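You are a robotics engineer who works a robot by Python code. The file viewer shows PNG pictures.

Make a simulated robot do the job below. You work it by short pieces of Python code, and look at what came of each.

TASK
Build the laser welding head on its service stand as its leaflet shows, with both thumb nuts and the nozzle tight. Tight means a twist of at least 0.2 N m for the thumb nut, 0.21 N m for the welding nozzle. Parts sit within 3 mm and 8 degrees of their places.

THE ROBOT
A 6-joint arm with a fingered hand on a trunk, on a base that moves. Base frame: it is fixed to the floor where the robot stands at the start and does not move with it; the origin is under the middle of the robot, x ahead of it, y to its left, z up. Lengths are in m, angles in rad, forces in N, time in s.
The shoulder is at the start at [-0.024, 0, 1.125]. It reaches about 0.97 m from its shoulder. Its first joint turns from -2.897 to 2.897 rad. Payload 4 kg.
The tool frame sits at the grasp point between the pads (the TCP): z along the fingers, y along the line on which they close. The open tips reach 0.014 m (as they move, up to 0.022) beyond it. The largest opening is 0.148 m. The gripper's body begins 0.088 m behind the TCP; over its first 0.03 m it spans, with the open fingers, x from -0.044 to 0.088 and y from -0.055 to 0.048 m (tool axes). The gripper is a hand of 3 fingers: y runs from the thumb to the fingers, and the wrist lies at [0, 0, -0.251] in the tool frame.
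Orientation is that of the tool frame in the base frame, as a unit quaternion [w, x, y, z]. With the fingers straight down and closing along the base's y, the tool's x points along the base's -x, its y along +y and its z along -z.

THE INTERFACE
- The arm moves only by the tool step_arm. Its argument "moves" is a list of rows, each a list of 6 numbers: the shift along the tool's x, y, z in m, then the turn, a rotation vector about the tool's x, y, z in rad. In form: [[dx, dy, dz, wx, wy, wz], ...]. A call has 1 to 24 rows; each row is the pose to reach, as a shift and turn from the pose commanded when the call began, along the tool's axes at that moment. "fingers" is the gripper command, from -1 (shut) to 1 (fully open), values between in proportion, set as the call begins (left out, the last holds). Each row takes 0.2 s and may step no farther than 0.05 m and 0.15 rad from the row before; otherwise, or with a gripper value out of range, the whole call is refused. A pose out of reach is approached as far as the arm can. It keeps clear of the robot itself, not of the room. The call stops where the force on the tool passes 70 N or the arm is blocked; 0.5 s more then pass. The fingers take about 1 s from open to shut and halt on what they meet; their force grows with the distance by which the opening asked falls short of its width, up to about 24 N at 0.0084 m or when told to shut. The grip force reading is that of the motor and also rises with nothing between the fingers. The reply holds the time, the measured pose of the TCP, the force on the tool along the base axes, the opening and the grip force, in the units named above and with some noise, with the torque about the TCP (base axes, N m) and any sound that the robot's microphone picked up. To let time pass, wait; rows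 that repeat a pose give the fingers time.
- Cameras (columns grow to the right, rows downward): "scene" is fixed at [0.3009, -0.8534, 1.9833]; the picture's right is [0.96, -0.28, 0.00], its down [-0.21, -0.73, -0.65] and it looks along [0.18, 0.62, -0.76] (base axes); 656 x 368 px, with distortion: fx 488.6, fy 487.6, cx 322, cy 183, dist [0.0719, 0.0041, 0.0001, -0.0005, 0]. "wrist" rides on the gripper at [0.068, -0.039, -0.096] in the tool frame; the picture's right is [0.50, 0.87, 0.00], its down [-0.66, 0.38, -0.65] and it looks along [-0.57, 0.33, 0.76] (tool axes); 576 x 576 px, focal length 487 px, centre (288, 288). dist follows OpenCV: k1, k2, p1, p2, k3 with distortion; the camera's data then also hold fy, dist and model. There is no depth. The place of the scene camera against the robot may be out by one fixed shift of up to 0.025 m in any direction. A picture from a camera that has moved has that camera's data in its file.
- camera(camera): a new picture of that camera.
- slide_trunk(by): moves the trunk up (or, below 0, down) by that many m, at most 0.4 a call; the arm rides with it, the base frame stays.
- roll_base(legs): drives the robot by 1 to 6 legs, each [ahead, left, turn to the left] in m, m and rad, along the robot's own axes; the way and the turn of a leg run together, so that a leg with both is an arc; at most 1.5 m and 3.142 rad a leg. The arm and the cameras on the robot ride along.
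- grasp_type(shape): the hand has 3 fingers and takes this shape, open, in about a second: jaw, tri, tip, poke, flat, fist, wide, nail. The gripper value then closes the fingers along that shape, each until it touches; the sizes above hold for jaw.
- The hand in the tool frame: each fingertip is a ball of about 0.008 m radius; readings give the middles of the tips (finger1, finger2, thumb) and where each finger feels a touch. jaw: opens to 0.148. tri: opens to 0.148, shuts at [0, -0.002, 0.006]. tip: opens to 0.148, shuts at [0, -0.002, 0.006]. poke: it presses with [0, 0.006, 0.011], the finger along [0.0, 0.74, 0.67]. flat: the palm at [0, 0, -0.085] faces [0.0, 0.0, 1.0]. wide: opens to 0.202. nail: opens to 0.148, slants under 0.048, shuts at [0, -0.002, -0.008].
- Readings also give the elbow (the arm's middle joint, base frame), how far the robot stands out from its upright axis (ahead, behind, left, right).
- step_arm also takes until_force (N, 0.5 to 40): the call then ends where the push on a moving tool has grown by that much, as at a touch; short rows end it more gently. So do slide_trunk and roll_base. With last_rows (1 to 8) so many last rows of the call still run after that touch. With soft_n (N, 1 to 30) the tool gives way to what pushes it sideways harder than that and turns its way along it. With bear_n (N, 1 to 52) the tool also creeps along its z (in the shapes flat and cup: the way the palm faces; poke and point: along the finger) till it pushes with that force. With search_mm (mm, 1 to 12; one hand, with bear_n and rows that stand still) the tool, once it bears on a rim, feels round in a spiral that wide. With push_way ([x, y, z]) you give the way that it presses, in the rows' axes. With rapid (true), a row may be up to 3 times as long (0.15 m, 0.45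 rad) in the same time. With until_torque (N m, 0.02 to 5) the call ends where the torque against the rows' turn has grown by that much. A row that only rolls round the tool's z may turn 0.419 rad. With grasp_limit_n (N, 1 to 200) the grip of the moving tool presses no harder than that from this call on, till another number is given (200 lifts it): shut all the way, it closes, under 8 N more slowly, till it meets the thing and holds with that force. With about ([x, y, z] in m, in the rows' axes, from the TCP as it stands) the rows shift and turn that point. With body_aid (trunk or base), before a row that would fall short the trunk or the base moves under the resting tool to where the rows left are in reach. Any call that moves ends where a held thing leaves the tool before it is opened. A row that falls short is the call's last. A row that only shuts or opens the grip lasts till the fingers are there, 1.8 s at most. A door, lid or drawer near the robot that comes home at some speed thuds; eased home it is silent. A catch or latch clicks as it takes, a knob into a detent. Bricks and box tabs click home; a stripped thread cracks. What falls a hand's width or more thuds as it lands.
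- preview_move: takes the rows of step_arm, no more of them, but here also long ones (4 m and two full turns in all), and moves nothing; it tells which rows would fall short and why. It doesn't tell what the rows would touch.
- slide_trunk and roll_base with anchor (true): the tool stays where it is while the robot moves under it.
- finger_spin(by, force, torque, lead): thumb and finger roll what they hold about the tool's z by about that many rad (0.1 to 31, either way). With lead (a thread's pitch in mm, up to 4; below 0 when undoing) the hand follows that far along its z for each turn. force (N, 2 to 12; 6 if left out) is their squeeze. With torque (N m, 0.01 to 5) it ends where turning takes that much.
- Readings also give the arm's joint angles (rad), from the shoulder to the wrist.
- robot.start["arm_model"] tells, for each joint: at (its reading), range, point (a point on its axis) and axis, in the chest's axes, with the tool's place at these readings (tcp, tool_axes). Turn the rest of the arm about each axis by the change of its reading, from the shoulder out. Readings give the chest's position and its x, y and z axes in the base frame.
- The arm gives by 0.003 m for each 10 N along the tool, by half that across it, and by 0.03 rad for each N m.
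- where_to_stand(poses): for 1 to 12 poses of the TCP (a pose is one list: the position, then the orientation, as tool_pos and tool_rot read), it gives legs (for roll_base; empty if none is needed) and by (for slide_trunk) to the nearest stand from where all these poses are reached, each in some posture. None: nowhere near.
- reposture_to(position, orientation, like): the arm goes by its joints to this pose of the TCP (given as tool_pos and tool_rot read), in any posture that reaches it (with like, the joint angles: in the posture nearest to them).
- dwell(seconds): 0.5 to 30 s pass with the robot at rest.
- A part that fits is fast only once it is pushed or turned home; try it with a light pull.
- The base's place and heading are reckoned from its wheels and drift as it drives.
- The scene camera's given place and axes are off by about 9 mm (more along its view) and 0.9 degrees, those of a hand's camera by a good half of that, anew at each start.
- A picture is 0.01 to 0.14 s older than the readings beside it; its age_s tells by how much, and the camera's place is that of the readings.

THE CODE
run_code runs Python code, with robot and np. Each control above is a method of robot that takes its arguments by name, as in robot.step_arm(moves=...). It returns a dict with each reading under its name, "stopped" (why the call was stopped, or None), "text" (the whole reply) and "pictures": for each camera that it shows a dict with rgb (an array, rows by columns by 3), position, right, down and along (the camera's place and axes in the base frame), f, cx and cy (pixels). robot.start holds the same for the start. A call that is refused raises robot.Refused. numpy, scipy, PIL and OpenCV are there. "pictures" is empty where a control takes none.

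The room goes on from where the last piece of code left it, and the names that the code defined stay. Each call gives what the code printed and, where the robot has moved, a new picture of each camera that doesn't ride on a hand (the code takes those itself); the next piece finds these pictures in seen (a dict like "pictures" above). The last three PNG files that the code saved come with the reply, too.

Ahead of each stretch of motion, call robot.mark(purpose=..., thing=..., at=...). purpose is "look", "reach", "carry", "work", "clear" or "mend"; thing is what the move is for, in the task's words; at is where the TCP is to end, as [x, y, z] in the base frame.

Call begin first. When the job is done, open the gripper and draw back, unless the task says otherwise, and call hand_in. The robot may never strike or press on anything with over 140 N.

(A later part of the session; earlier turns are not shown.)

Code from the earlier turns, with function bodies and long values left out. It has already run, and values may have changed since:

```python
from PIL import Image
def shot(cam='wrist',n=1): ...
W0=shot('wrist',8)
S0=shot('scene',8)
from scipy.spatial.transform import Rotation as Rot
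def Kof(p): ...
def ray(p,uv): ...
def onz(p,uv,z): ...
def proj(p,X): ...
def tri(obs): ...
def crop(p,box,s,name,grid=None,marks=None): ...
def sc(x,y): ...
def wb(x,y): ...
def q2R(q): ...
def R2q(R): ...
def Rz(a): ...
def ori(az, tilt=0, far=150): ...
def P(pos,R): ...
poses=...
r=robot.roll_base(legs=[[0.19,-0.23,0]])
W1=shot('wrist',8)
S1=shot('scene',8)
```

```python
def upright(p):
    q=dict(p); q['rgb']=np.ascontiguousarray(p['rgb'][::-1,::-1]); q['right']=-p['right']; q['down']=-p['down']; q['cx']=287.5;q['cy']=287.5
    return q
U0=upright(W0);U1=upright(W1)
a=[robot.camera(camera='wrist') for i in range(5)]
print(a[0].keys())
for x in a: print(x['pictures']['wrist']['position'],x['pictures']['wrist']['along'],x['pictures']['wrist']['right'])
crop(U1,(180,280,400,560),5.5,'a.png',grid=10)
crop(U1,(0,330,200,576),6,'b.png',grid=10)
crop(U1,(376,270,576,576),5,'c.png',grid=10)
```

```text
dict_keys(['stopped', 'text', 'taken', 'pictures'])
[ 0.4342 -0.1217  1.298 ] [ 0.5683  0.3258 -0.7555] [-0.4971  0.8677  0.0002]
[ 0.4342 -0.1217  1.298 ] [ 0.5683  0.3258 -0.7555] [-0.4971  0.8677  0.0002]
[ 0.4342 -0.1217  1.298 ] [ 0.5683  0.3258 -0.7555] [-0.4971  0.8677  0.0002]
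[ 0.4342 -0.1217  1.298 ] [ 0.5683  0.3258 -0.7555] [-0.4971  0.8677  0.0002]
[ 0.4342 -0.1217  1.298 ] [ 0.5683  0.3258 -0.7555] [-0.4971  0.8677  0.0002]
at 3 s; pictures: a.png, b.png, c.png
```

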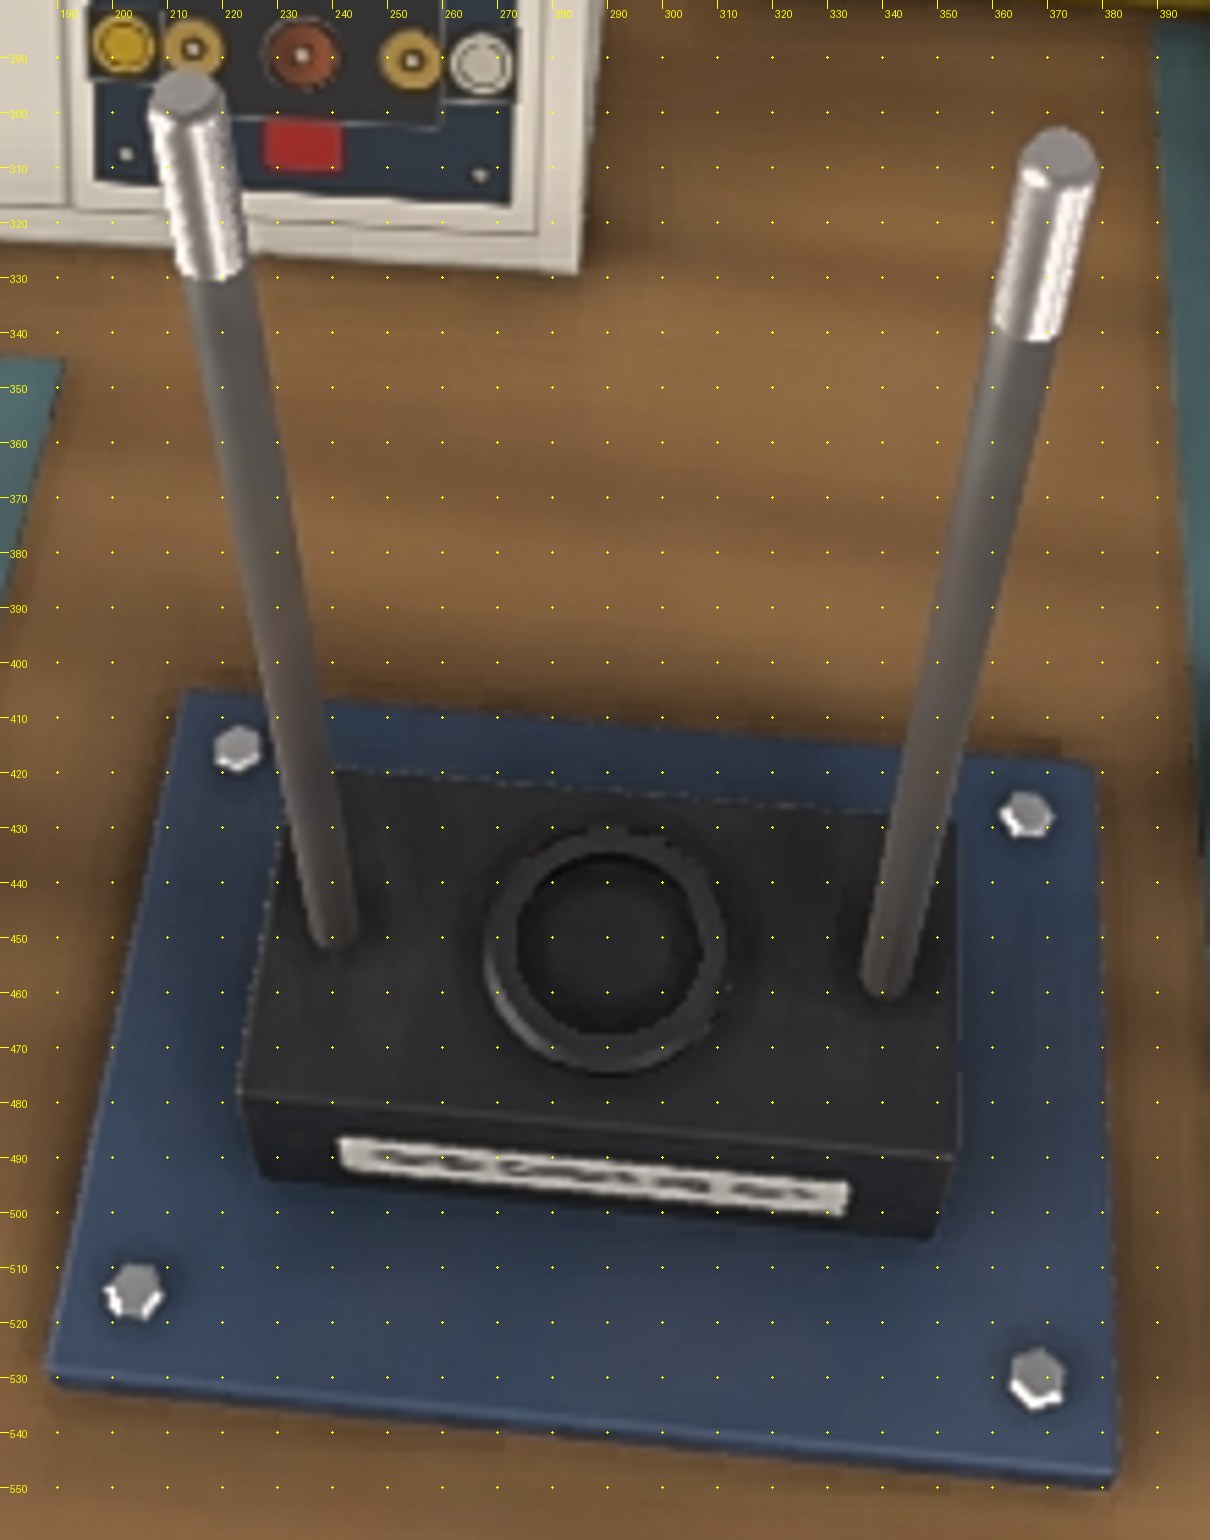

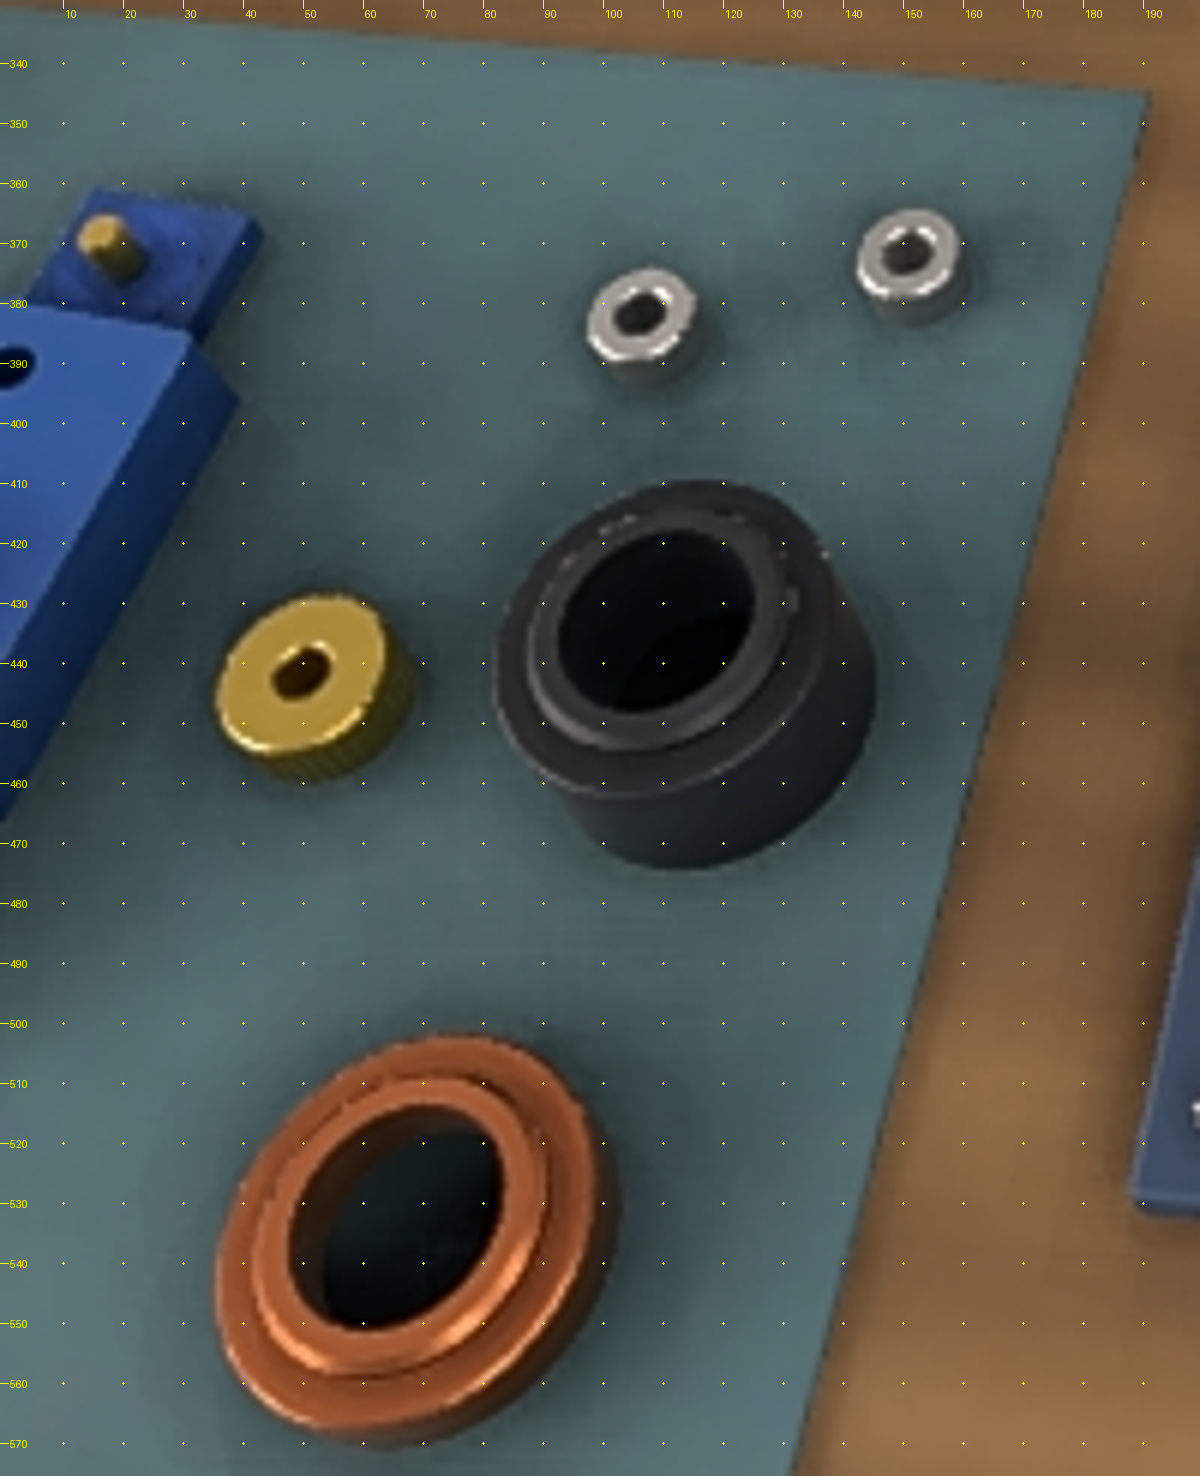

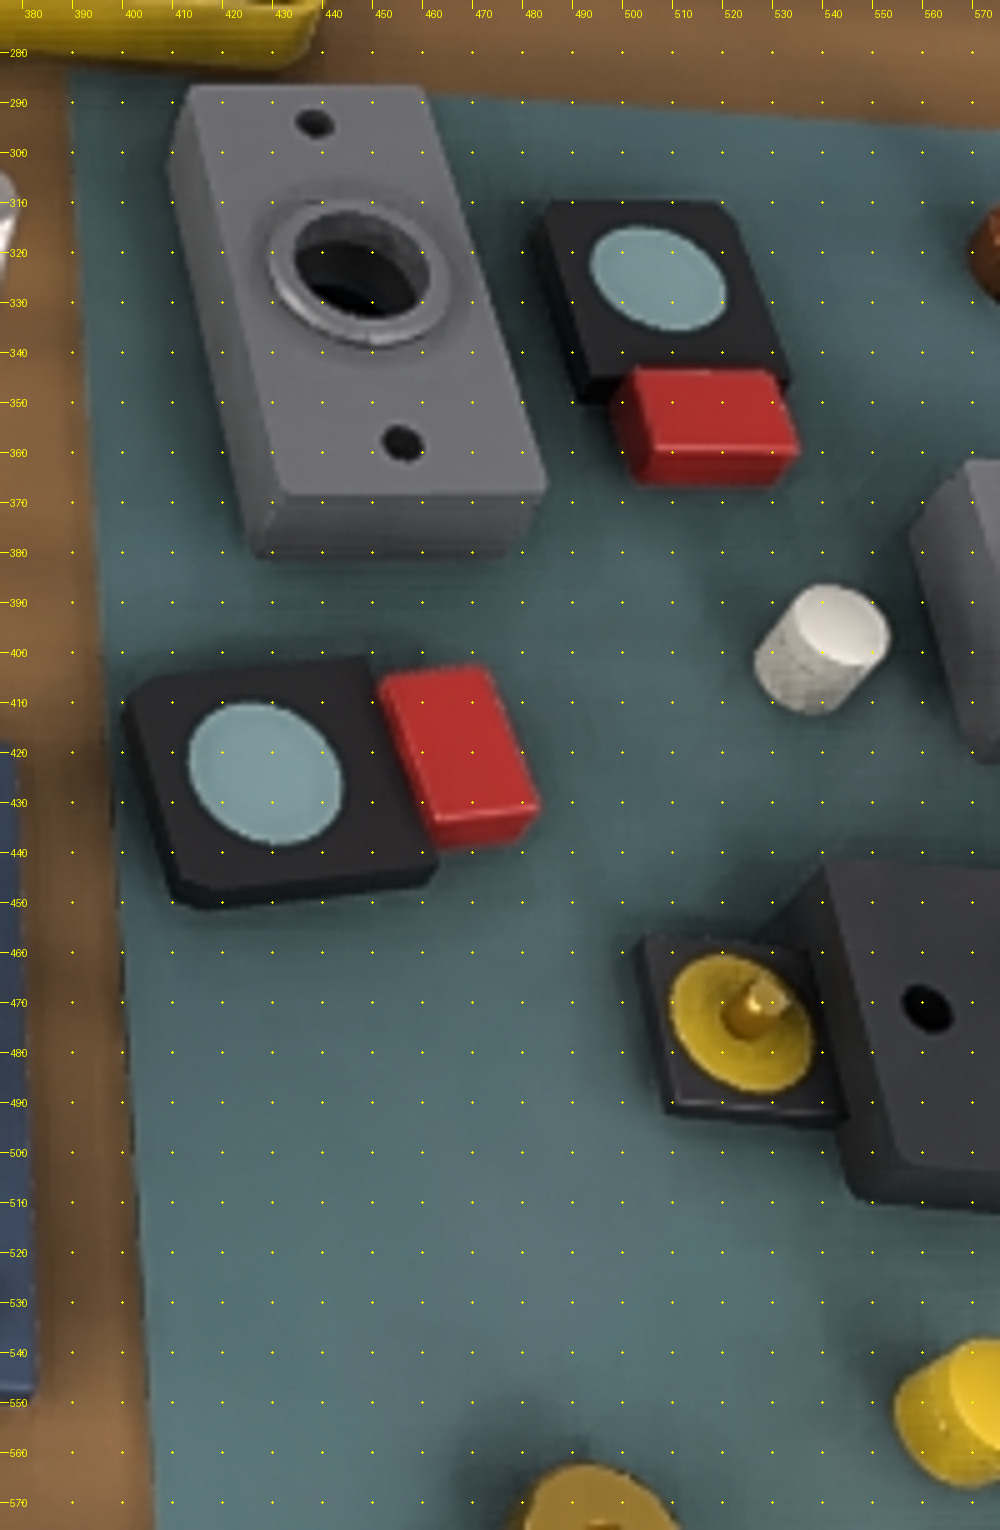

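```python
crop(U0,(330,285,576,530),5.5,'a.png',grid=10)
crop(U0,(100,285,346,530),5.5,'b.png',grid=10)
crop(S1,(210,100,370,230),8,'c.png',grid=10)
```

```text
at 3 s; pictures: a.png, b.png, c.png
```

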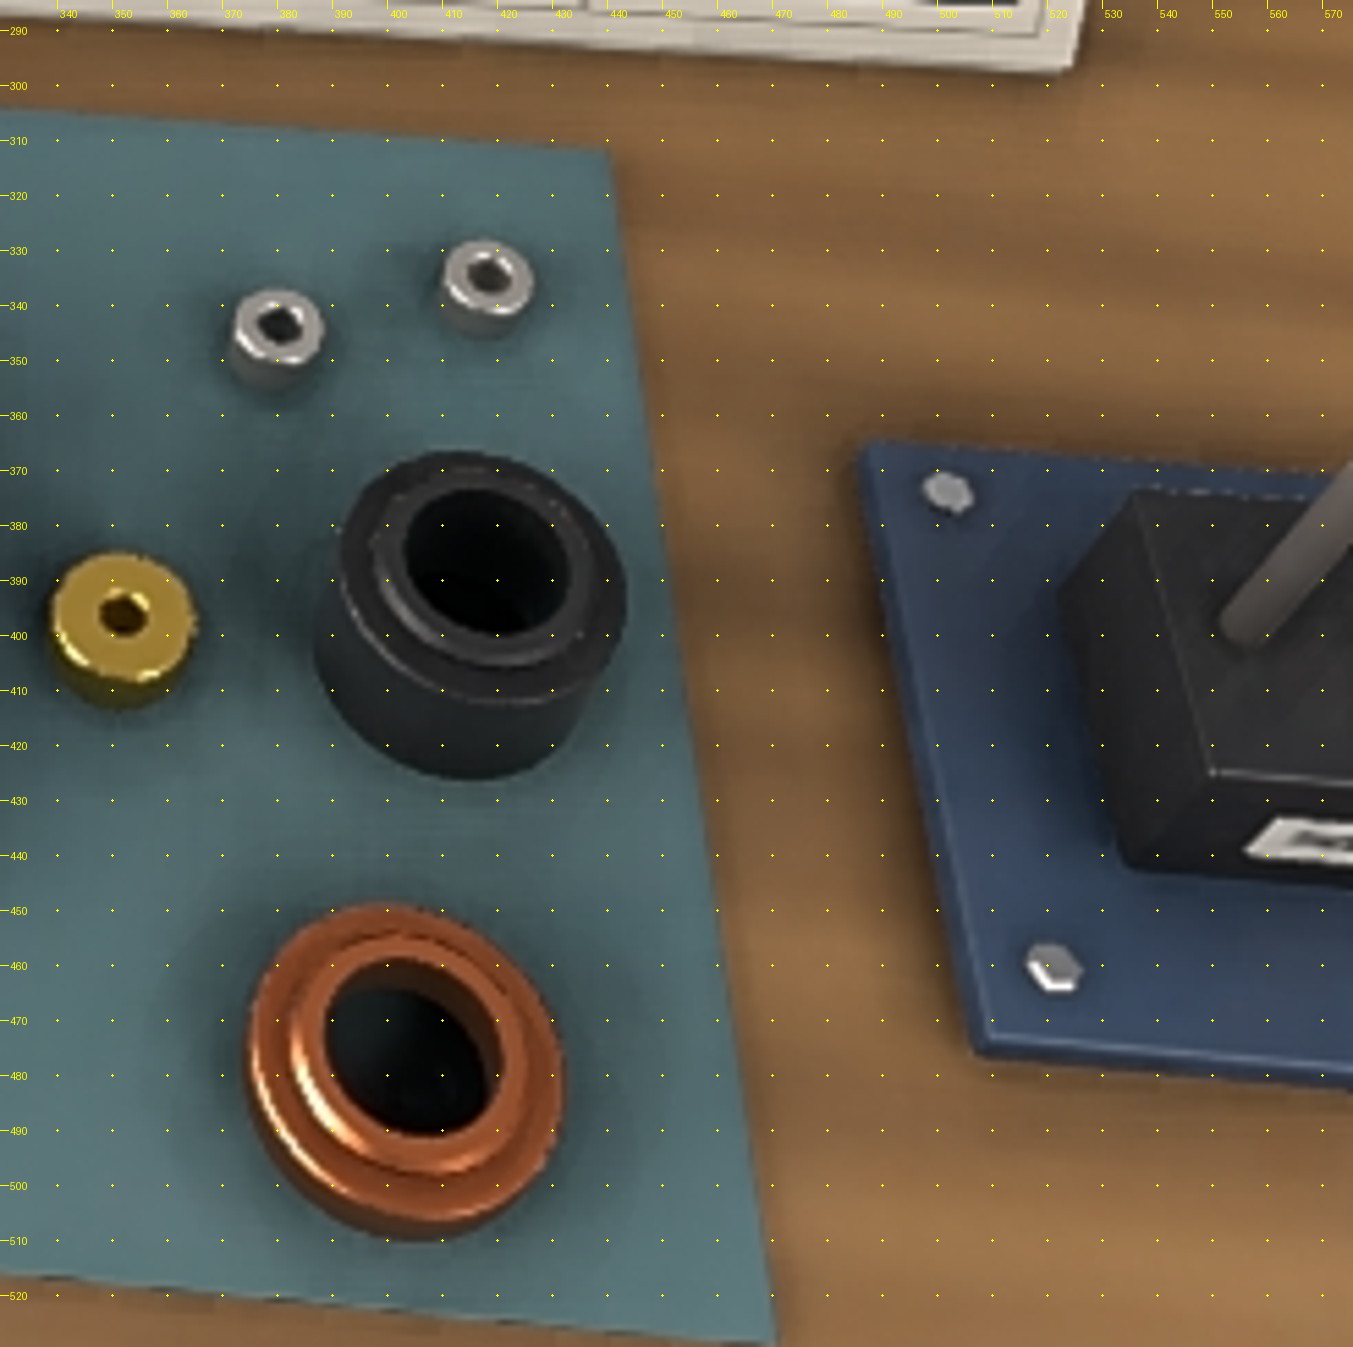

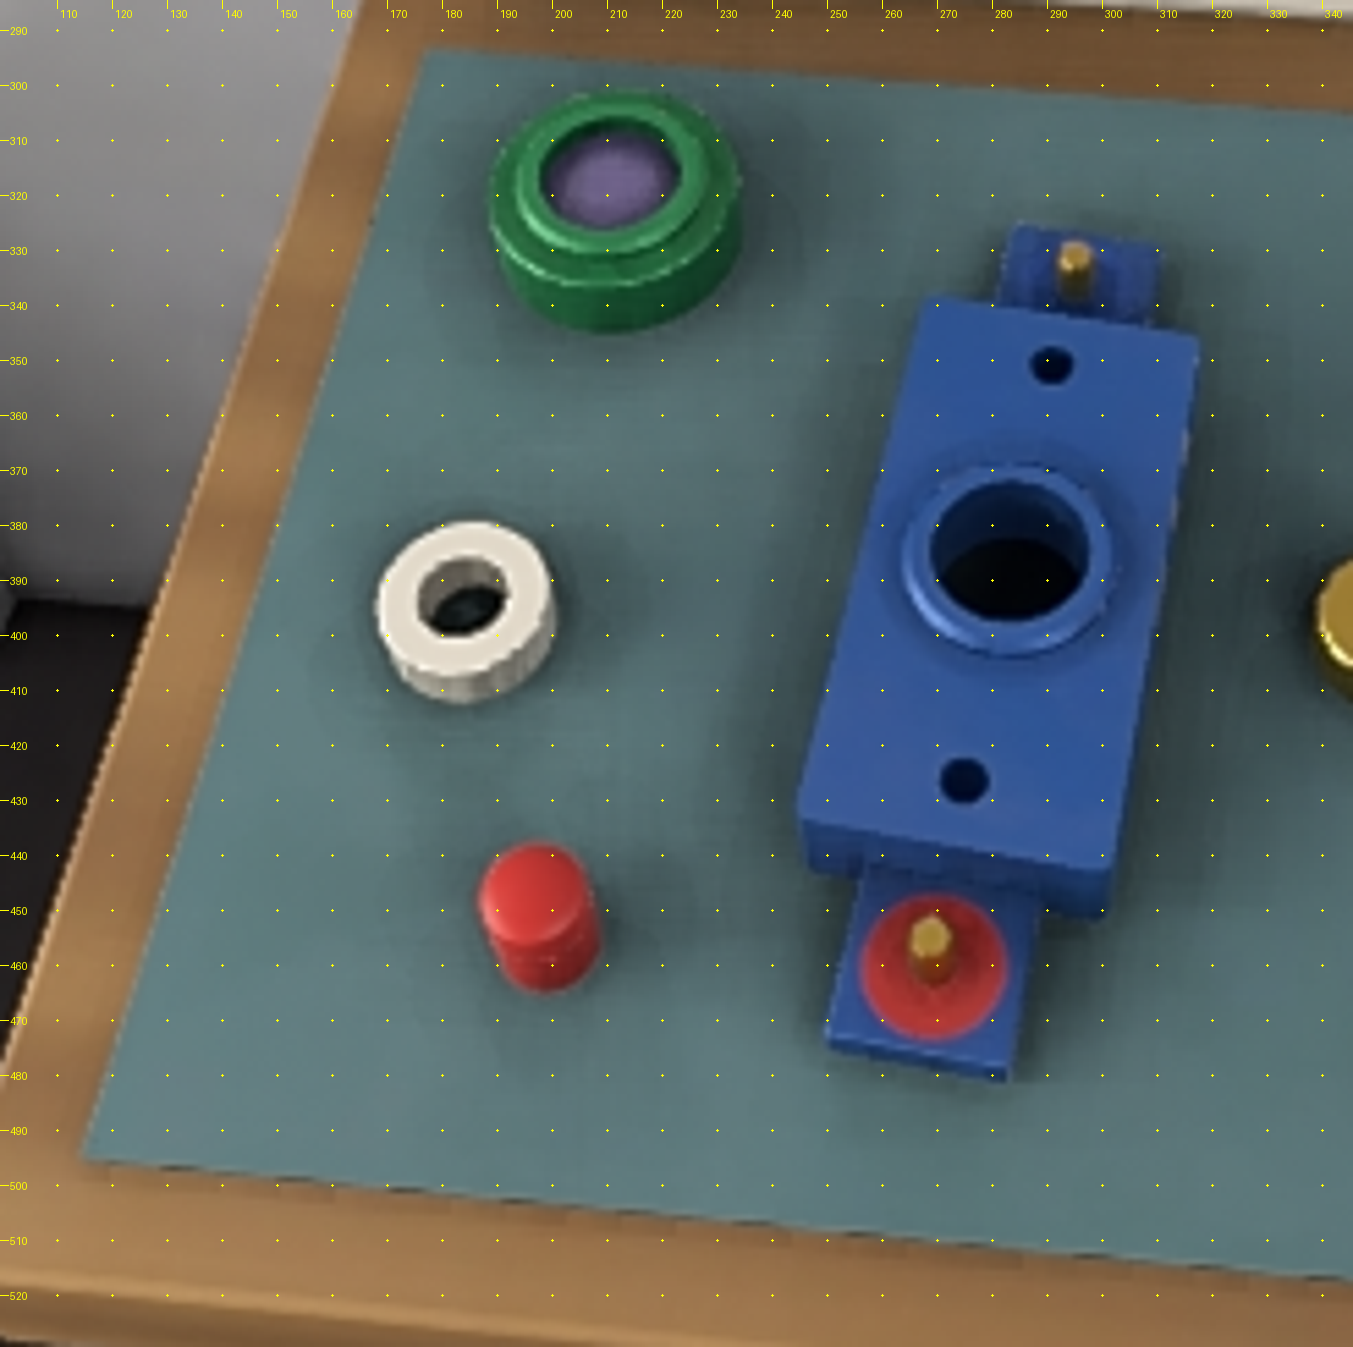

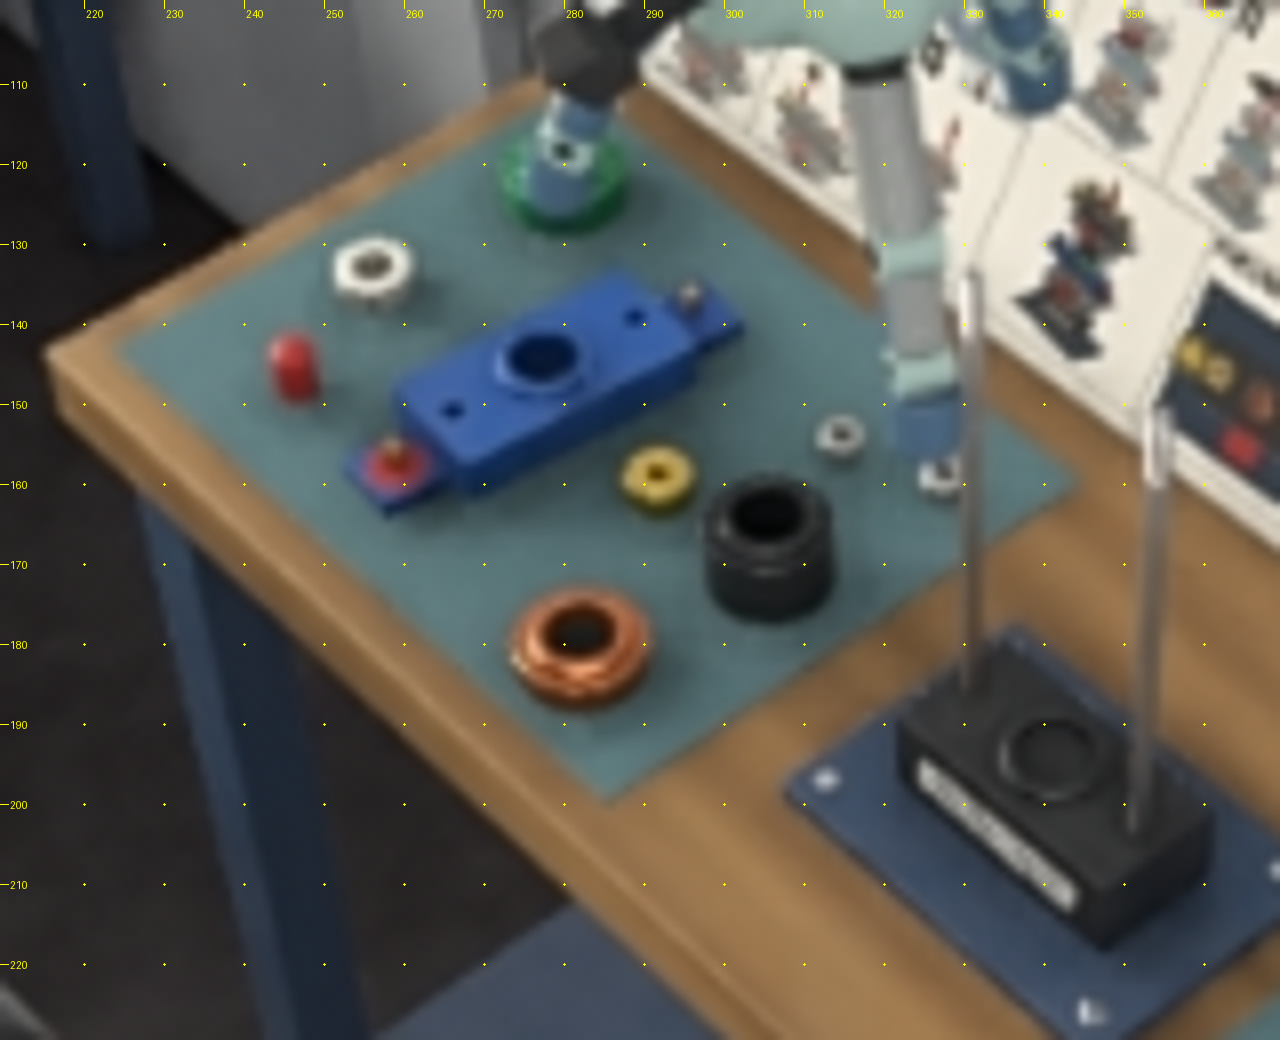

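```python
from scipy.optimize import least_squares
def cp(box,s):
    return lambda x,y:(box[0]+x/s-.5,box[1]+y/s-.5)
A0=cp((330,285),5.5);B0=cp((100,285),5.5);A1=cp((180,280),5.5);B1=cp((0,330),6);C1=cp((376,270),5);SA=cp((290,110),6);SB=cp((210,100),8)
views={'U0':U0,'U1':U1,'S':S0}
U0['epoch']=0;U1['epoch']=1
OBS={
'matBR':{'U0':A0(610,151),'U1':B1(1150,92),'S':SB(1080,484)},
'matFR':{'U0':A0(776,1343),'S':SB(609,803)},
'matFL':{'U0':B0(82,1159),'S':SB(113,352)},
'matBL':{'U0':B0(425,48),'S':sc(328,403)},
'sp1':{'U0':A0(280,326),'U1':B1(641,315),'S':SB(841,434)},
'sp2':{'U0':A0(488,277),'U1':B1(908,254),'S':SA(228,294)},
'nut1':{'U0':A0(123,614),'U1':B1(301,673),'S':SB(658,472)},
'black':{'U0':A0(488,562),'U1':B1(657,621),'S':SB(768,514)},
'copper':{'U0':A0(414,1046),'U1':B1(397,1217),'S':SB(580,634)},
'boltBL':{'U0':A0(949,491),'U1':A1(238,745),'S':SA(285,421)},
'boltFL':{'U0':A0(1056,963),'U1':A1(135,1284),'S':SA(139,523)},
'boltBR':{'U1':A1(1028,811),'S':SA(482,592)},
'boltFR':{'U1':A1(1038,1372),'S':SA(338,697)},
'rodL':{'U0':A0(1243,626),'U1':A1(335,927),'S':SB(972,690)},
'rodR':{'U1':A1(885,977),'S':SB(1138,826)},
'rodLt':{'U1':A1(187,95),'S':SB(971,272)},
'rodRt':{'U1':A1(1058,154),'S':SB(1161,408)},
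'baseFL':{'U0':A0(1212,771),'U1':A1(241,1094),'S':SB(897,716)},
'baseFR':{'U1':A1(957,1158),'S':SB(1108,890)},
'collar':{'U1':A1(609,943),'S':SB(1052,755)},
'plateFL':{'U0':A0(990,1036),'U1':A1(50,1365),'S':SB(785,785)},
'pinB':{'U0':B0(1075,257),'U1':B1(101,234),'S':SB(691,293)},
'pinR':{'U0':B0(930,936),'S':SB(393,444)},
'blueH2':{'U0':B0(1052,365),'U1':B1(10,367),'S':SB(635,318)},
'blueH1':{'U0':B0(964,780),'S':SB(453,410)},
'blueC':{'U0':B0(1010,551),'S':SB(541,356)},
'blueK':{'U0':B0(1199,339),'U1':B1(191,332)},
'white':{'U0':B0(464,596),'S':SB(373,266)},
'green':{'U0':B0(611,172),'S':sc(322,439)},
'redcap':{'U0':B0(536,892),'S':SB(293,352)},
'g1h1':{'U1':C1(403,443),'S':SA(740,597)},
'g1h2':{'U1':C1(314,123),'S':SA(847,491)},
'g1c':{'U1':C1(363,264),'S':SA(795,538)},
'dr1':{'U1':C1(265,773),'S':SA(588,658)},
'dr2':{'U1':C1(658,278),'S':SA(938,638)},
'whitecap':{'U1':C1(843,625),'S':SA(833,752)},
'k1':{'U1':C1(927,1008),'S':SA(711,843)},
'leaf':{'U0':A0(1072,70),'U1':A1(580,274),'S':SA(517,376)},
}
def camR(p): 
    M=np.stack([p['right'],p['down'],p['along']],1); u,s,vt=np.linalg.svd(M); return u@vt
def corr(p,mount,ep=None,dv=None):
    R=camR(p);t=p['position']+R@mount[3:6];R=R@Rot.from_rotvec(mount[:3]).as_matrix()
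    if dv is not None:
        t=t+dv[3:6];R=Rot.from_rotvec(dv[:3]).as_matrix()@R
    if ep is not None:
        Z=Rot.from_rotvec([0,0,ep[2]]).as_matrix();c=np.array([.2,-.2,0]);t=Z@(t-c)+c+[ep[0],ep[1],0];R=Z@R
    q=dict(p);q['position']=t;q['right']=R[:,0];q['down']=R[:,1];q['along']=R[:,2];return q
def fproj(p,X):
    X=np.atleast_2d(X)-p['position'];z=X@p['along'];x=X@p['right']/z;y=X@p['down']/z
    if 'dist' in p:
        k=p['dist'];r2=x*x+y*y;f=1+k[0]*r2+k[1]*r2*r2
        x,y=x*f+2*k[2]*x*y+k[3]*(r2+2*x*x),y*f+k[2]*(r2+2*y*y)+2*k[3]*x*y
    return np.stack([p['f']*x+p['cx'],p.get('fy',p['f'])*y+p['cy']],1)
def BA(extra=None,verbose=True):
    names=list(OBS);vn=[v for v in views if v!='S']
    X0=np.array([tri([(views[v],uv) for v,uv in OBS[n].items()])[0] for n in names])
    nv=len(vn)
    def unpack(x):
        cams={'S':corr(views['S'],x[6:12])}
        for i,v in enumerate(vn):
            cams[v]=corr(views[v],x[:6],x[12:15] if views[v]['epoch']==0 else None,x[15+6*i:21+6*i])
        return cams,dict(zip(names,x[15+6*nv:].reshape(-1,3)))
    def res(x):
        cams,Pn=unpack(x);r=[x[:3]/.006,x[3:6]/.004,x[6:9]/.012,x[9:12]/.02,x[12:15]/[.006,.006,.008]]
        r.append((x[15:15+6*nv].reshape(-1,6)/[.0015,.0015,.0015,.0005,.0005,.0005]).ravel())
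        for v in views:
            ns=[n for n in names if v in OBS[n]]
            if ns: r.append((fproj(cams[v],np.array([Pn[n] for n in ns]))-np.array([OBS[n][v] for n in ns])).ravel()/(.4 if v=='S' else .35))
        r.append((Pn['rodLt']-Pn['rodL'])[:2]/.0004);r.append((Pn['rodRt']-Pn['rodR'])[:2]/.0004)
        for g in [['matBR','matFR','matFL','matBL'],['boltBL','boltFL','boltBR','boltFR'],['rodL','rodR','baseFL','baseFR'],['rodLt','rodRt'],['sp1','sp2'],['g1h1','g1h2'],['dr1','dr2'],['blueH1','blueH2','blueK'],['pinB','pinR']]:
            z=np.array([Pn[n][2] for n in g]);r.append((z-z.mean())/.0002)
        if extra: r.append(extra(Pn,x))
        return np.concatenate(r)
    s=least_squares(res,np.concatenate([np.zeros(15+6*nv),X0.ravel()]),loss='soft_l1',f_scale=2)
    cams,Pn=unpack(s.x)
    cov=np.linalg.inv(s.jac.T@s.jac)
    print('cost',s.cost,'mount',s.x[:6],'sd',np.sqrt(np.diag(cov))[:6],'scene',s.x[6:12],'ep',s.x[12:15])
    if verbose:
        for n in names: print(n,Pn[n],{v:np.round(fproj(cams[v],Pn[n])[0]-OBS[n][v],1).tolist() for v in OBS[n]})
    return s.x,cams,Pn
bx,CAM,PT=BA()
```

```text
cost 23.79523922066482 mount [-0.0056 -0.0018 -0.0013 -0.0006 -0.001   0.0004] sd [0.0034 0.0038 0.0043 0.004  0.004  0.004 ] scene [ 0.0055 -0.0056  0.0169 -0.0057  0.0364 -0.0129] ep [ 0.0028 -0.0046 -0.0007]
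matBR [0.6525 0.1331 0.8284] {'U0': [-0.2, -0.0], 'U1': [0.1, 0.2], 'S': [0.4, -0.3]}
matFR [0.4298 0.0305 0.8284] {'U0': [0.1, -0.0], 'S': [-0.2, -0.2]}
matFL [0.2924 0.3261 0.8284] {'U0': [0.0, 0.0], 'S': [-0.1, -0.2]}
matBL [0.5159 0.4303 0.8284] {'U0': [0.0, 0.0], 'S': [0.0, -0.1]}
sp1 [0.5643 0.1762 0.8406] {'U0': [-0.0, 0.1], 'U1': [0.0, -0.1], 'S': [0.1, 0.1]}
sp2 [0.5974 0.1435 0.8406] {'U0': [0.1, 0.0], 'U1': [-0.1, -0.1], 'S': [0.1, 0.1]}
nut1 [0.4876 0.1757 0.8434] {'U0': [0.0, 0.1], 'U1': [-0.0, -0.2], 'S': [-0.1, 0.1]}
black [0.5184 0.1198 0.8655] {'U0': [0.0, -0.0], 'U1': [-0.0, -0.0], 'S': [-0.1, 0.2]}
copper [0.4372 0.0992 0.8475] {'U0': [0.0, 0.2], 'U1': [0.0, -0.1], 'S': [-0.1, -0.2]}
boltBL [0.5952 0.0478 0.8396] {'U0': [0.1, -0.4], 'U1': [-0.1, 0.1], 'S': [-0.9, 0.8]}
boltFL [0.5097 0.0083 0.8396] {'U0': [-0.1, -0.2], 'U1': [0.1, 0.3], 'S': [0.3, -0.1]}
boltBR [ 0.656  -0.0836  0.8396] {'U1': [0.0, 0.0], 'S': [0.0, -0.1]}
boltFR [ 0.5704 -0.1232  0.8396] {'U1': [-0.1, 0.1], 'S': [0.6, 0.1]}
rodL [0.5644 0.0021 0.8764] {'U0': [-0.4, 0.4], 'U1': [0.5, -0.0], 'S': [0.0, 0.1]}
rodR [ 0.6012 -0.0781  0.8763] {'U1': [-0.1, -0.1], 'S': [0.1, 0.5]}
rodLt [0.5643 0.0019 1.0881] {'U1': [-0.1, -0.1], 'S': [0.0, -0.1]}
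rodRt [ 0.6014 -0.078   1.0882] {'U1': [-0.0, 0.0], 'S': [-0.1, 0.6]}
baseFL [0.5347 0.0008 0.8762] {'U0': [0.5, 0.2], 'U1': [-0.3, -0.3], 'S': [-0.1, -0.5]}
baseFR [ 0.5814 -0.1     0.8763] {'U1': [0.0, -0.0], 'S': [-0.3, 0.0]}
collar [ 0.5828 -0.0378  0.8794] {'U1': [-0.0, 0.1], 'S': [0.3, -0.2]}
plateFL [0.4939 0.0141 0.8349] {'U0': [-0.1, -0.2], 'U1': [0.2, 0.2], 'S': [-0.3, -0.3]}
pinB [0.5262 0.2651 0.8492] {'U0': [0.0, 0.0], 'U1': [-0.1, -0.0], 'S': [0.1, 0.0]}
pinR [0.3903 0.2168 0.8492] {'U0': [-0.0, -0.0], 'S': [0.1, 0.1]}
blueH2 [0.5    0.2554 0.8514] {'U0': [0.1, -0.1], 'U1': [-0.2, 0.0], 'S': [0.1, 0.1]}
blueH1 [0.4166 0.2258 0.8514] {'U0': [-0.0, -0.0], 'S': [-0.0, 0.2]}
blueC [0.457  0.2399 0.8575] {'U0': [-0.0, 0.0], 'S': [0.0, -0.0]}
blueK [0.52   0.2335 0.8514] {'U0': [-0.2, -0.3], 'U1': [0.1, 0.3]}
white [0.4047 0.3297 0.8412] {'U0': [-0.0, 0.0], 'S': [0.0, -0.0]}
green [0.495  0.3592 0.8519] {'U0': [0.0, 0.0], 'S': [0.0, -0.0]}
redcap [0.3624 0.2791 0.8511] {'U0': [-0.0, 0.0], 'S': [0.0, -0.0]}
g1h1 [ 0.766  -0.1359  0.8572] {'U1': [-0.0, 0.0], 'S': [0.1, -0.0]}
g1h2 [ 0.842  -0.0909  0.8572] {'U1': [0.0, -0.0], 'S': [-0.0, -0.0]}
g1c [ 0.8035 -0.1139  0.8621] {'U1': [-0.0, 0.0], 'S': [0.0, -0.0]}
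dr1 [ 0.69   -0.1361  0.8392] {'U1': [-0.0, -0.0], 'S': [-0.0, 0.0]}
dr2 [ 0.8531 -0.1743  0.8392] {'U1': [0.0, 0.0], 'S': [0.0, -0.1]}
whitecap [ 0.7726 -0.2269  0.8512] {'U1': [-0.0, 0.0], 'S': [0.1, -0.1]}
k1 [ 0.6999 -0.2559  0.8511] {'U1': [-0.0, 0.0], 'S': [0.1, -0.1]}
leaf [0.7246 0.05   0.8307] {'U0': [-0.0, 0.2], 'U1': [0.0, -0.3], 'S': [-0.4, 0.3]}
at 3 s; pictures: none, as the robot has not moved
```

```python
from scipy.spatial.transform import Slerp
al=np.arccos(0.7553);c30,s30=np.cos(np.radians(30)),0.5
_al=np.array([-c30*np.sin(al),s30*np.sin(al),np.cos(al)]);_rt=np.array([.5,c30,0]);_dn=np.cross(_al,_rt)
MR=np.stack([-_rt,-_dn,_al],1); MT=np.array([0.0679,-0.0392,-0.0956])
LOG=[];ST={}
def note_r(r):
    ST['r']=r; ST['p']=np.array(r['tool_pos']); ST['R']=q2R(r['tool_rot']); LOG.append({k:v for k,v in r.items() if k not in('pictures','text')})
note_r(r)
def brief(r):
    keys=[l for l in r['text'].split('\n') if not l.startswith(('elbow','trunk travel','robot x','stands out','chest','shape'))]
    print(' | '.join(keys))
def toolpose():
    p=upright(robot.camera(camera='wrist')['pictures']['wrist']);R=camR(p)@MR.T
    return p['position']-R@MT,R
def look(name=None,n=4):
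    p=upright(shot('wrist',n));p['epoch']=ST.get('epoch',1);p['tips']=np.array(ST['r']['fingertips']);p['tool_p']=ST['p'].copy();p['tool_R']=ST['R'].copy()
    if name: PIC[name]=p
    return p
PIC={'U0':U0,'U1':U1}
def gv(gap): return float(np.clip(-1+2*gap/0.148,-1,1))
def plan(p0,R0,way,v=0.04,w=0.13,blend=0.03,minrows=2):
    # way: list of (pos,R); corners are rounded; speed eased at both ends
    Ps=[np.array(p0,float)]+[np.array(a,float) for a,b in way];Rs=[R0]+[b for a,b in way]
    L=[max(np.linalg.norm(Ps[i+1]-Ps[i]),Rot.from_matrix(Rs[i].T@Rs[i+1]).magnitude()*v/w,1e-6) for i in range(len(way))]
    s=np.concatenate([[0],np.cumsum(L)]);sl=Slerp(s,Rot.from_matrix(np.array(Rs)))
    pos=lambda t:np.array([np.interp(t,s,[p[k] for p in Ps]) for k in range(3)])
    def at(t):
        h=min(blend,t,s[-1]-t);ts=np.clip(t+np.linspace(-h,h,9),0,s[-1])
        return np.mean([pos(x) for x in ts],0),sl(ts).mean().as_matrix()
    n=max(minrows,int(np.ceil(s[-1]/v)))
    while True:
        ws=np.array([min(1,(i+1)/2.5,(n-i)/2.5) for i in range(n)]);st=ws/ws.sum()*s[-1]
        if st.max()<=v*1.0001:break
        n+=1
    return [at(min(t,s[-1])) for t in np.cumsum(st)]
def rows_of(p0,R0,poses):
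    return [list(map(float,np.concatenate([R0.T@(p-p0),Rot.from_matrix(R0.T@R).as_rotvec()]))) for p,R in poses]
def go(way,v=0.04,w=0.13,blend=0.03,minrows=2,hold=0,quiet=False,preview=True,**kw):
    p0,R0=toolpose();ps=plan(p0,R0,way,v,w,blend,minrows);ps+= [ps[-1]]*hold
    while ps:
        ch,ps=ps[:24],ps[24:]
        rows=rows_of(p0,R0,ch)
        r=robot.step_arm(moves=rows,**kw);note_r(r);kw.pop('fingers',None)
        if r['stopped']:break
        p0,R0=ch[-1]
    if not quiet: brief(r)
    p,R=toolpose();print('  err mm',np.round((p-way[-1][0])*1000,1),'deg',np.round(np.degrees(Rot.from_matrix(R@way[-1][1].T).as_rotvec()),2),'stopped:',r['stopped'])
    return r
def prev(way,**kw):
    p0,R0=toolpose();ps=plan(p0,R0,way,**kw)
    if len(ps)>24: ps=[ps[int(i)] for i in np.linspace(0,len(ps)-1,24).round()]
    print(len(ps),robot.preview_move(moves=rows_of(p0,R0,ps))['text'])
def H(az): return np.array([np.cos(np.radians(az)),np.sin(np.radians(az)),0])
UP=np.array([0,0,1.])
print(toolpose(),ST['p'])
ZT=0.8284
Rc=ori(45,12);G=np.array([0.4372,0.0992,ZT+0.0112])-0.023*H(45);tc=G-0.006*Rc[:,2]
way=[(np.array([0.44,0.04,1.15]),ori(38,4)),(tc+0.07*UP,Rc)]
prev(way)
robot.mark(purpose='reach',thing='copper ring',at=tc.tolist())
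r=go(way,fingers=gv(0.028),blend=0.08)
p=look('U2')
crop(p,(0,0,576,576),2.4,'a.png',grid=20)
S2=shot('scene',6);crop(S2,(210,60,370,230),7,'b.png',grid=10)
```

```text
(array([ 0.5022, -0.0827,  1.2024]), array([[-1.    ,  0.0033, -0.0004],
       [ 0.0033,  1.    ,  0.    ],
       [ 0.0004,  0.    , -1.    ]])) [ 0.5009 -0.0819  1.2029]
12 every row is in reach
fingertips at the last pose, as now bent (base frame): [[0.343, 0.104, 0.901], [0.478, 0.139, 0.927], [0.443, 0.004, 0.901]]
t: 5.6 | tool_pos: [0.4189, 0.0819, 0.9143] | tool_rot: [0.082, -0.129, 0.986, 0.065] | force: [0.2, 0.1, -0.6] | moment: [-0.03, -0.03, 0.0] | finger_gap: 0.0275 | finger_force: 0.1 | fingertips: [[0.019, 0.0114, 0.0061], [-0.0193, 0.0111, 0.0057], [-0.0005, -0.0218, 0.0058]] | joint angles: [-0.935, 0.302, 0.0, 2.332, -0.555, 0.255, -0.389] | joints allow a turn about the tool's z of: [3.316, -2.618]
  err mm [ 0.1 -1.9 -1.5] deg [ 0.09  0.08 -0.  ] stopped: None
at 6 s; pictures: scene, a.png, b.png
```

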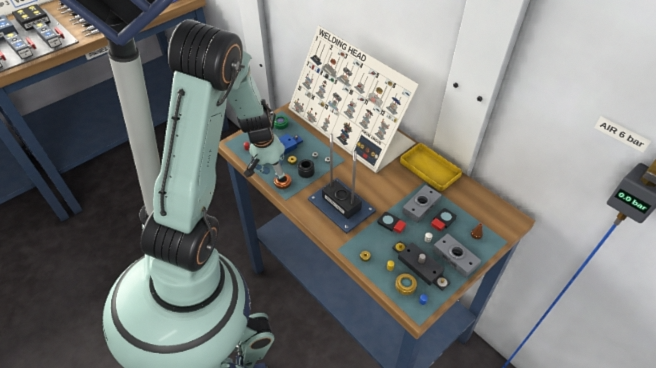

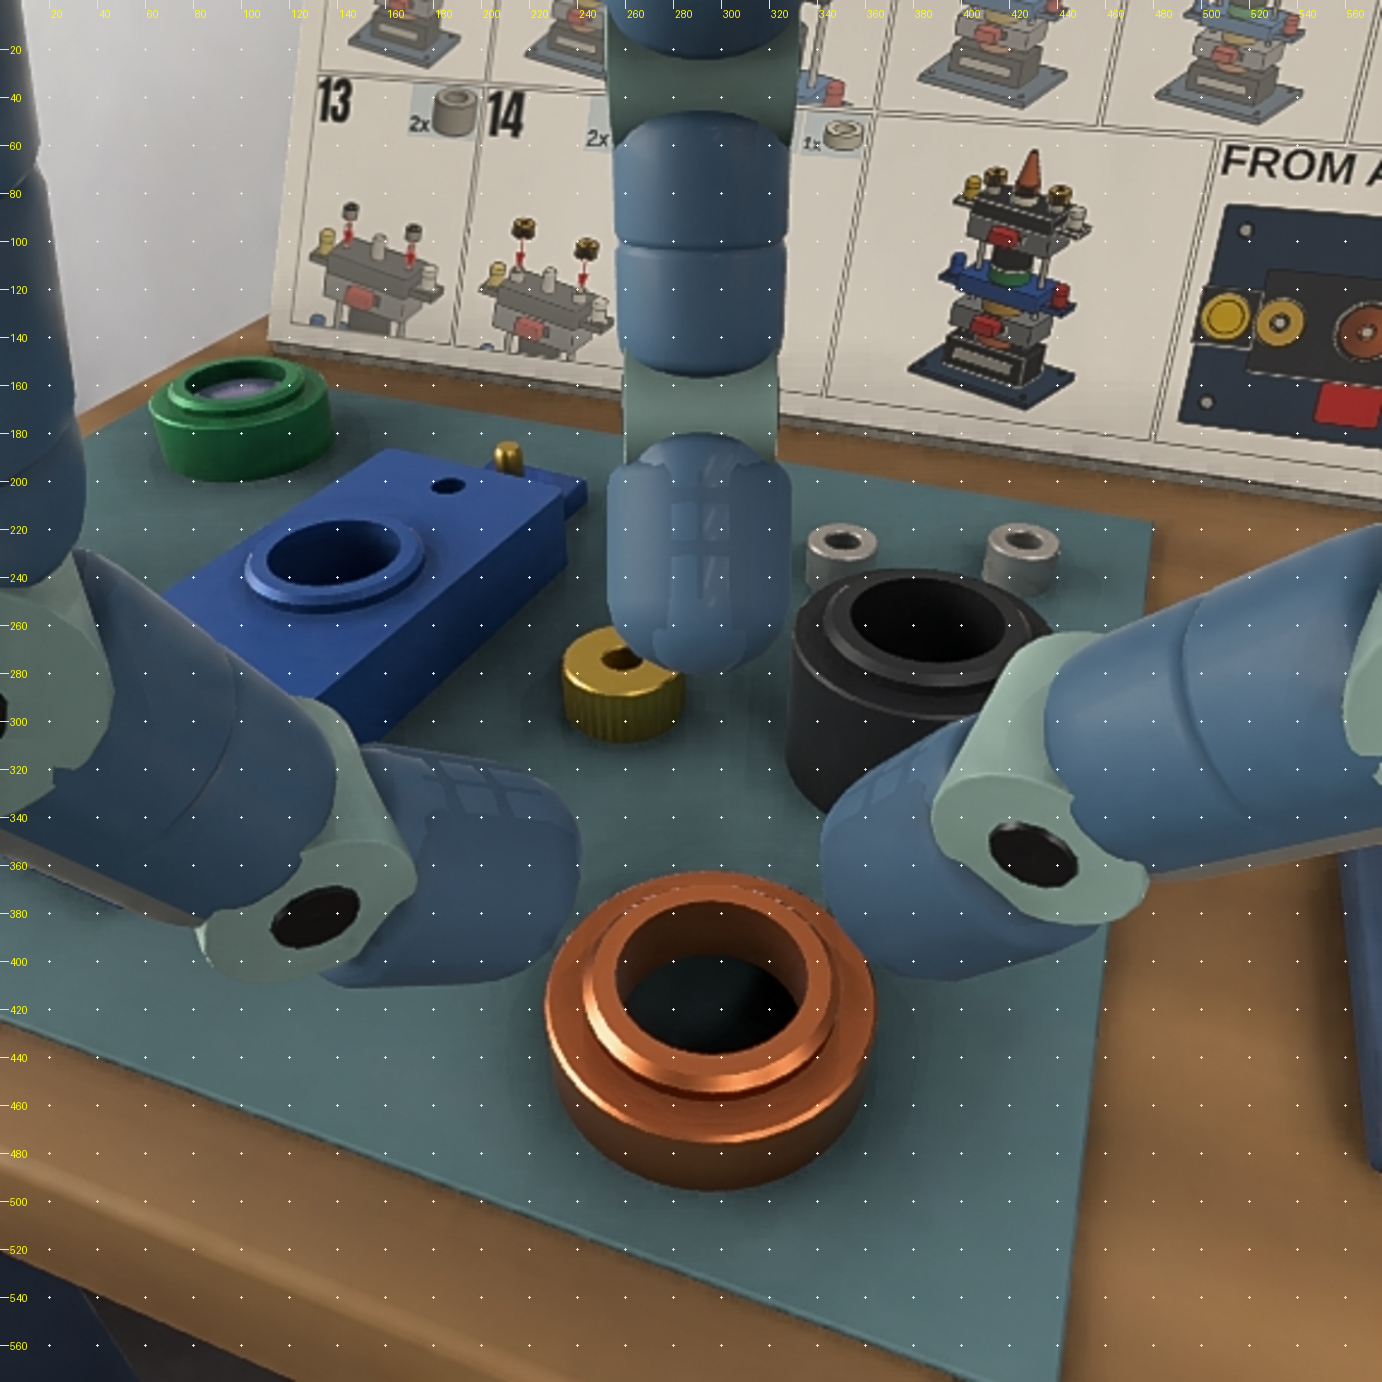

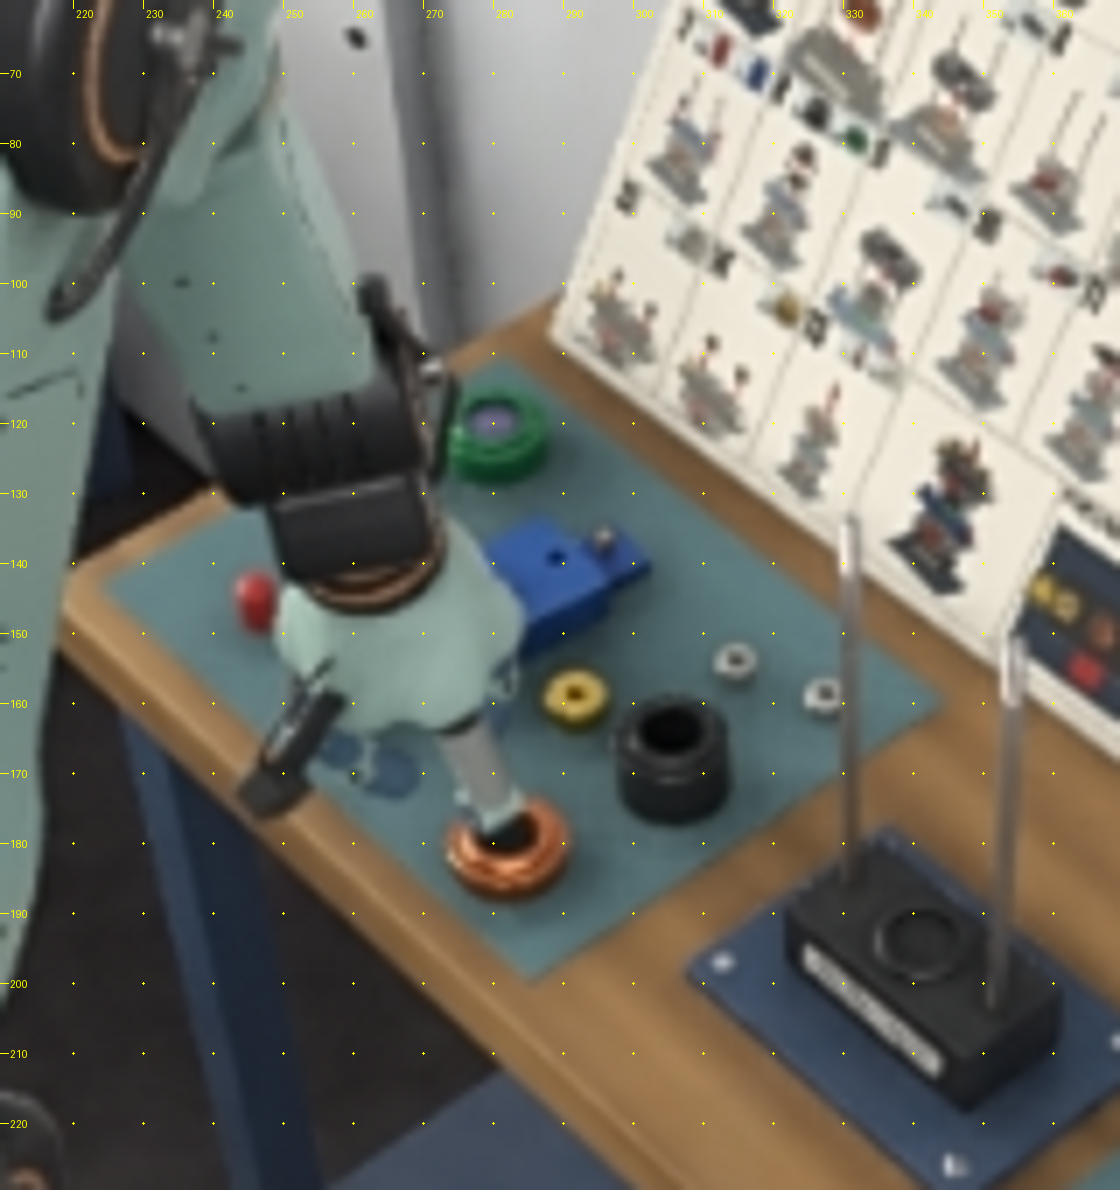

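```python
print(toolpose()[0],ST['p'],PIC['U2']['position'])
p=look('U2',8);print(p['position'],p['age_s'])
crop(p,(40,130,280,320),6,'a.png',grid=10)
crop(p,(280,190,520,380),6,'b.png',grid=10)
crop(p,(190,330,400,520),6,'c.png',grid=10)
```

```text
[0.4202 0.0802 0.914 ] [0.4189 0.0819 0.9143] [0.352  0.0118 0.9912]
[0.352  0.0118 0.9912] 0.026
at 6 s; pictures: a.png, b.png, c.png
```

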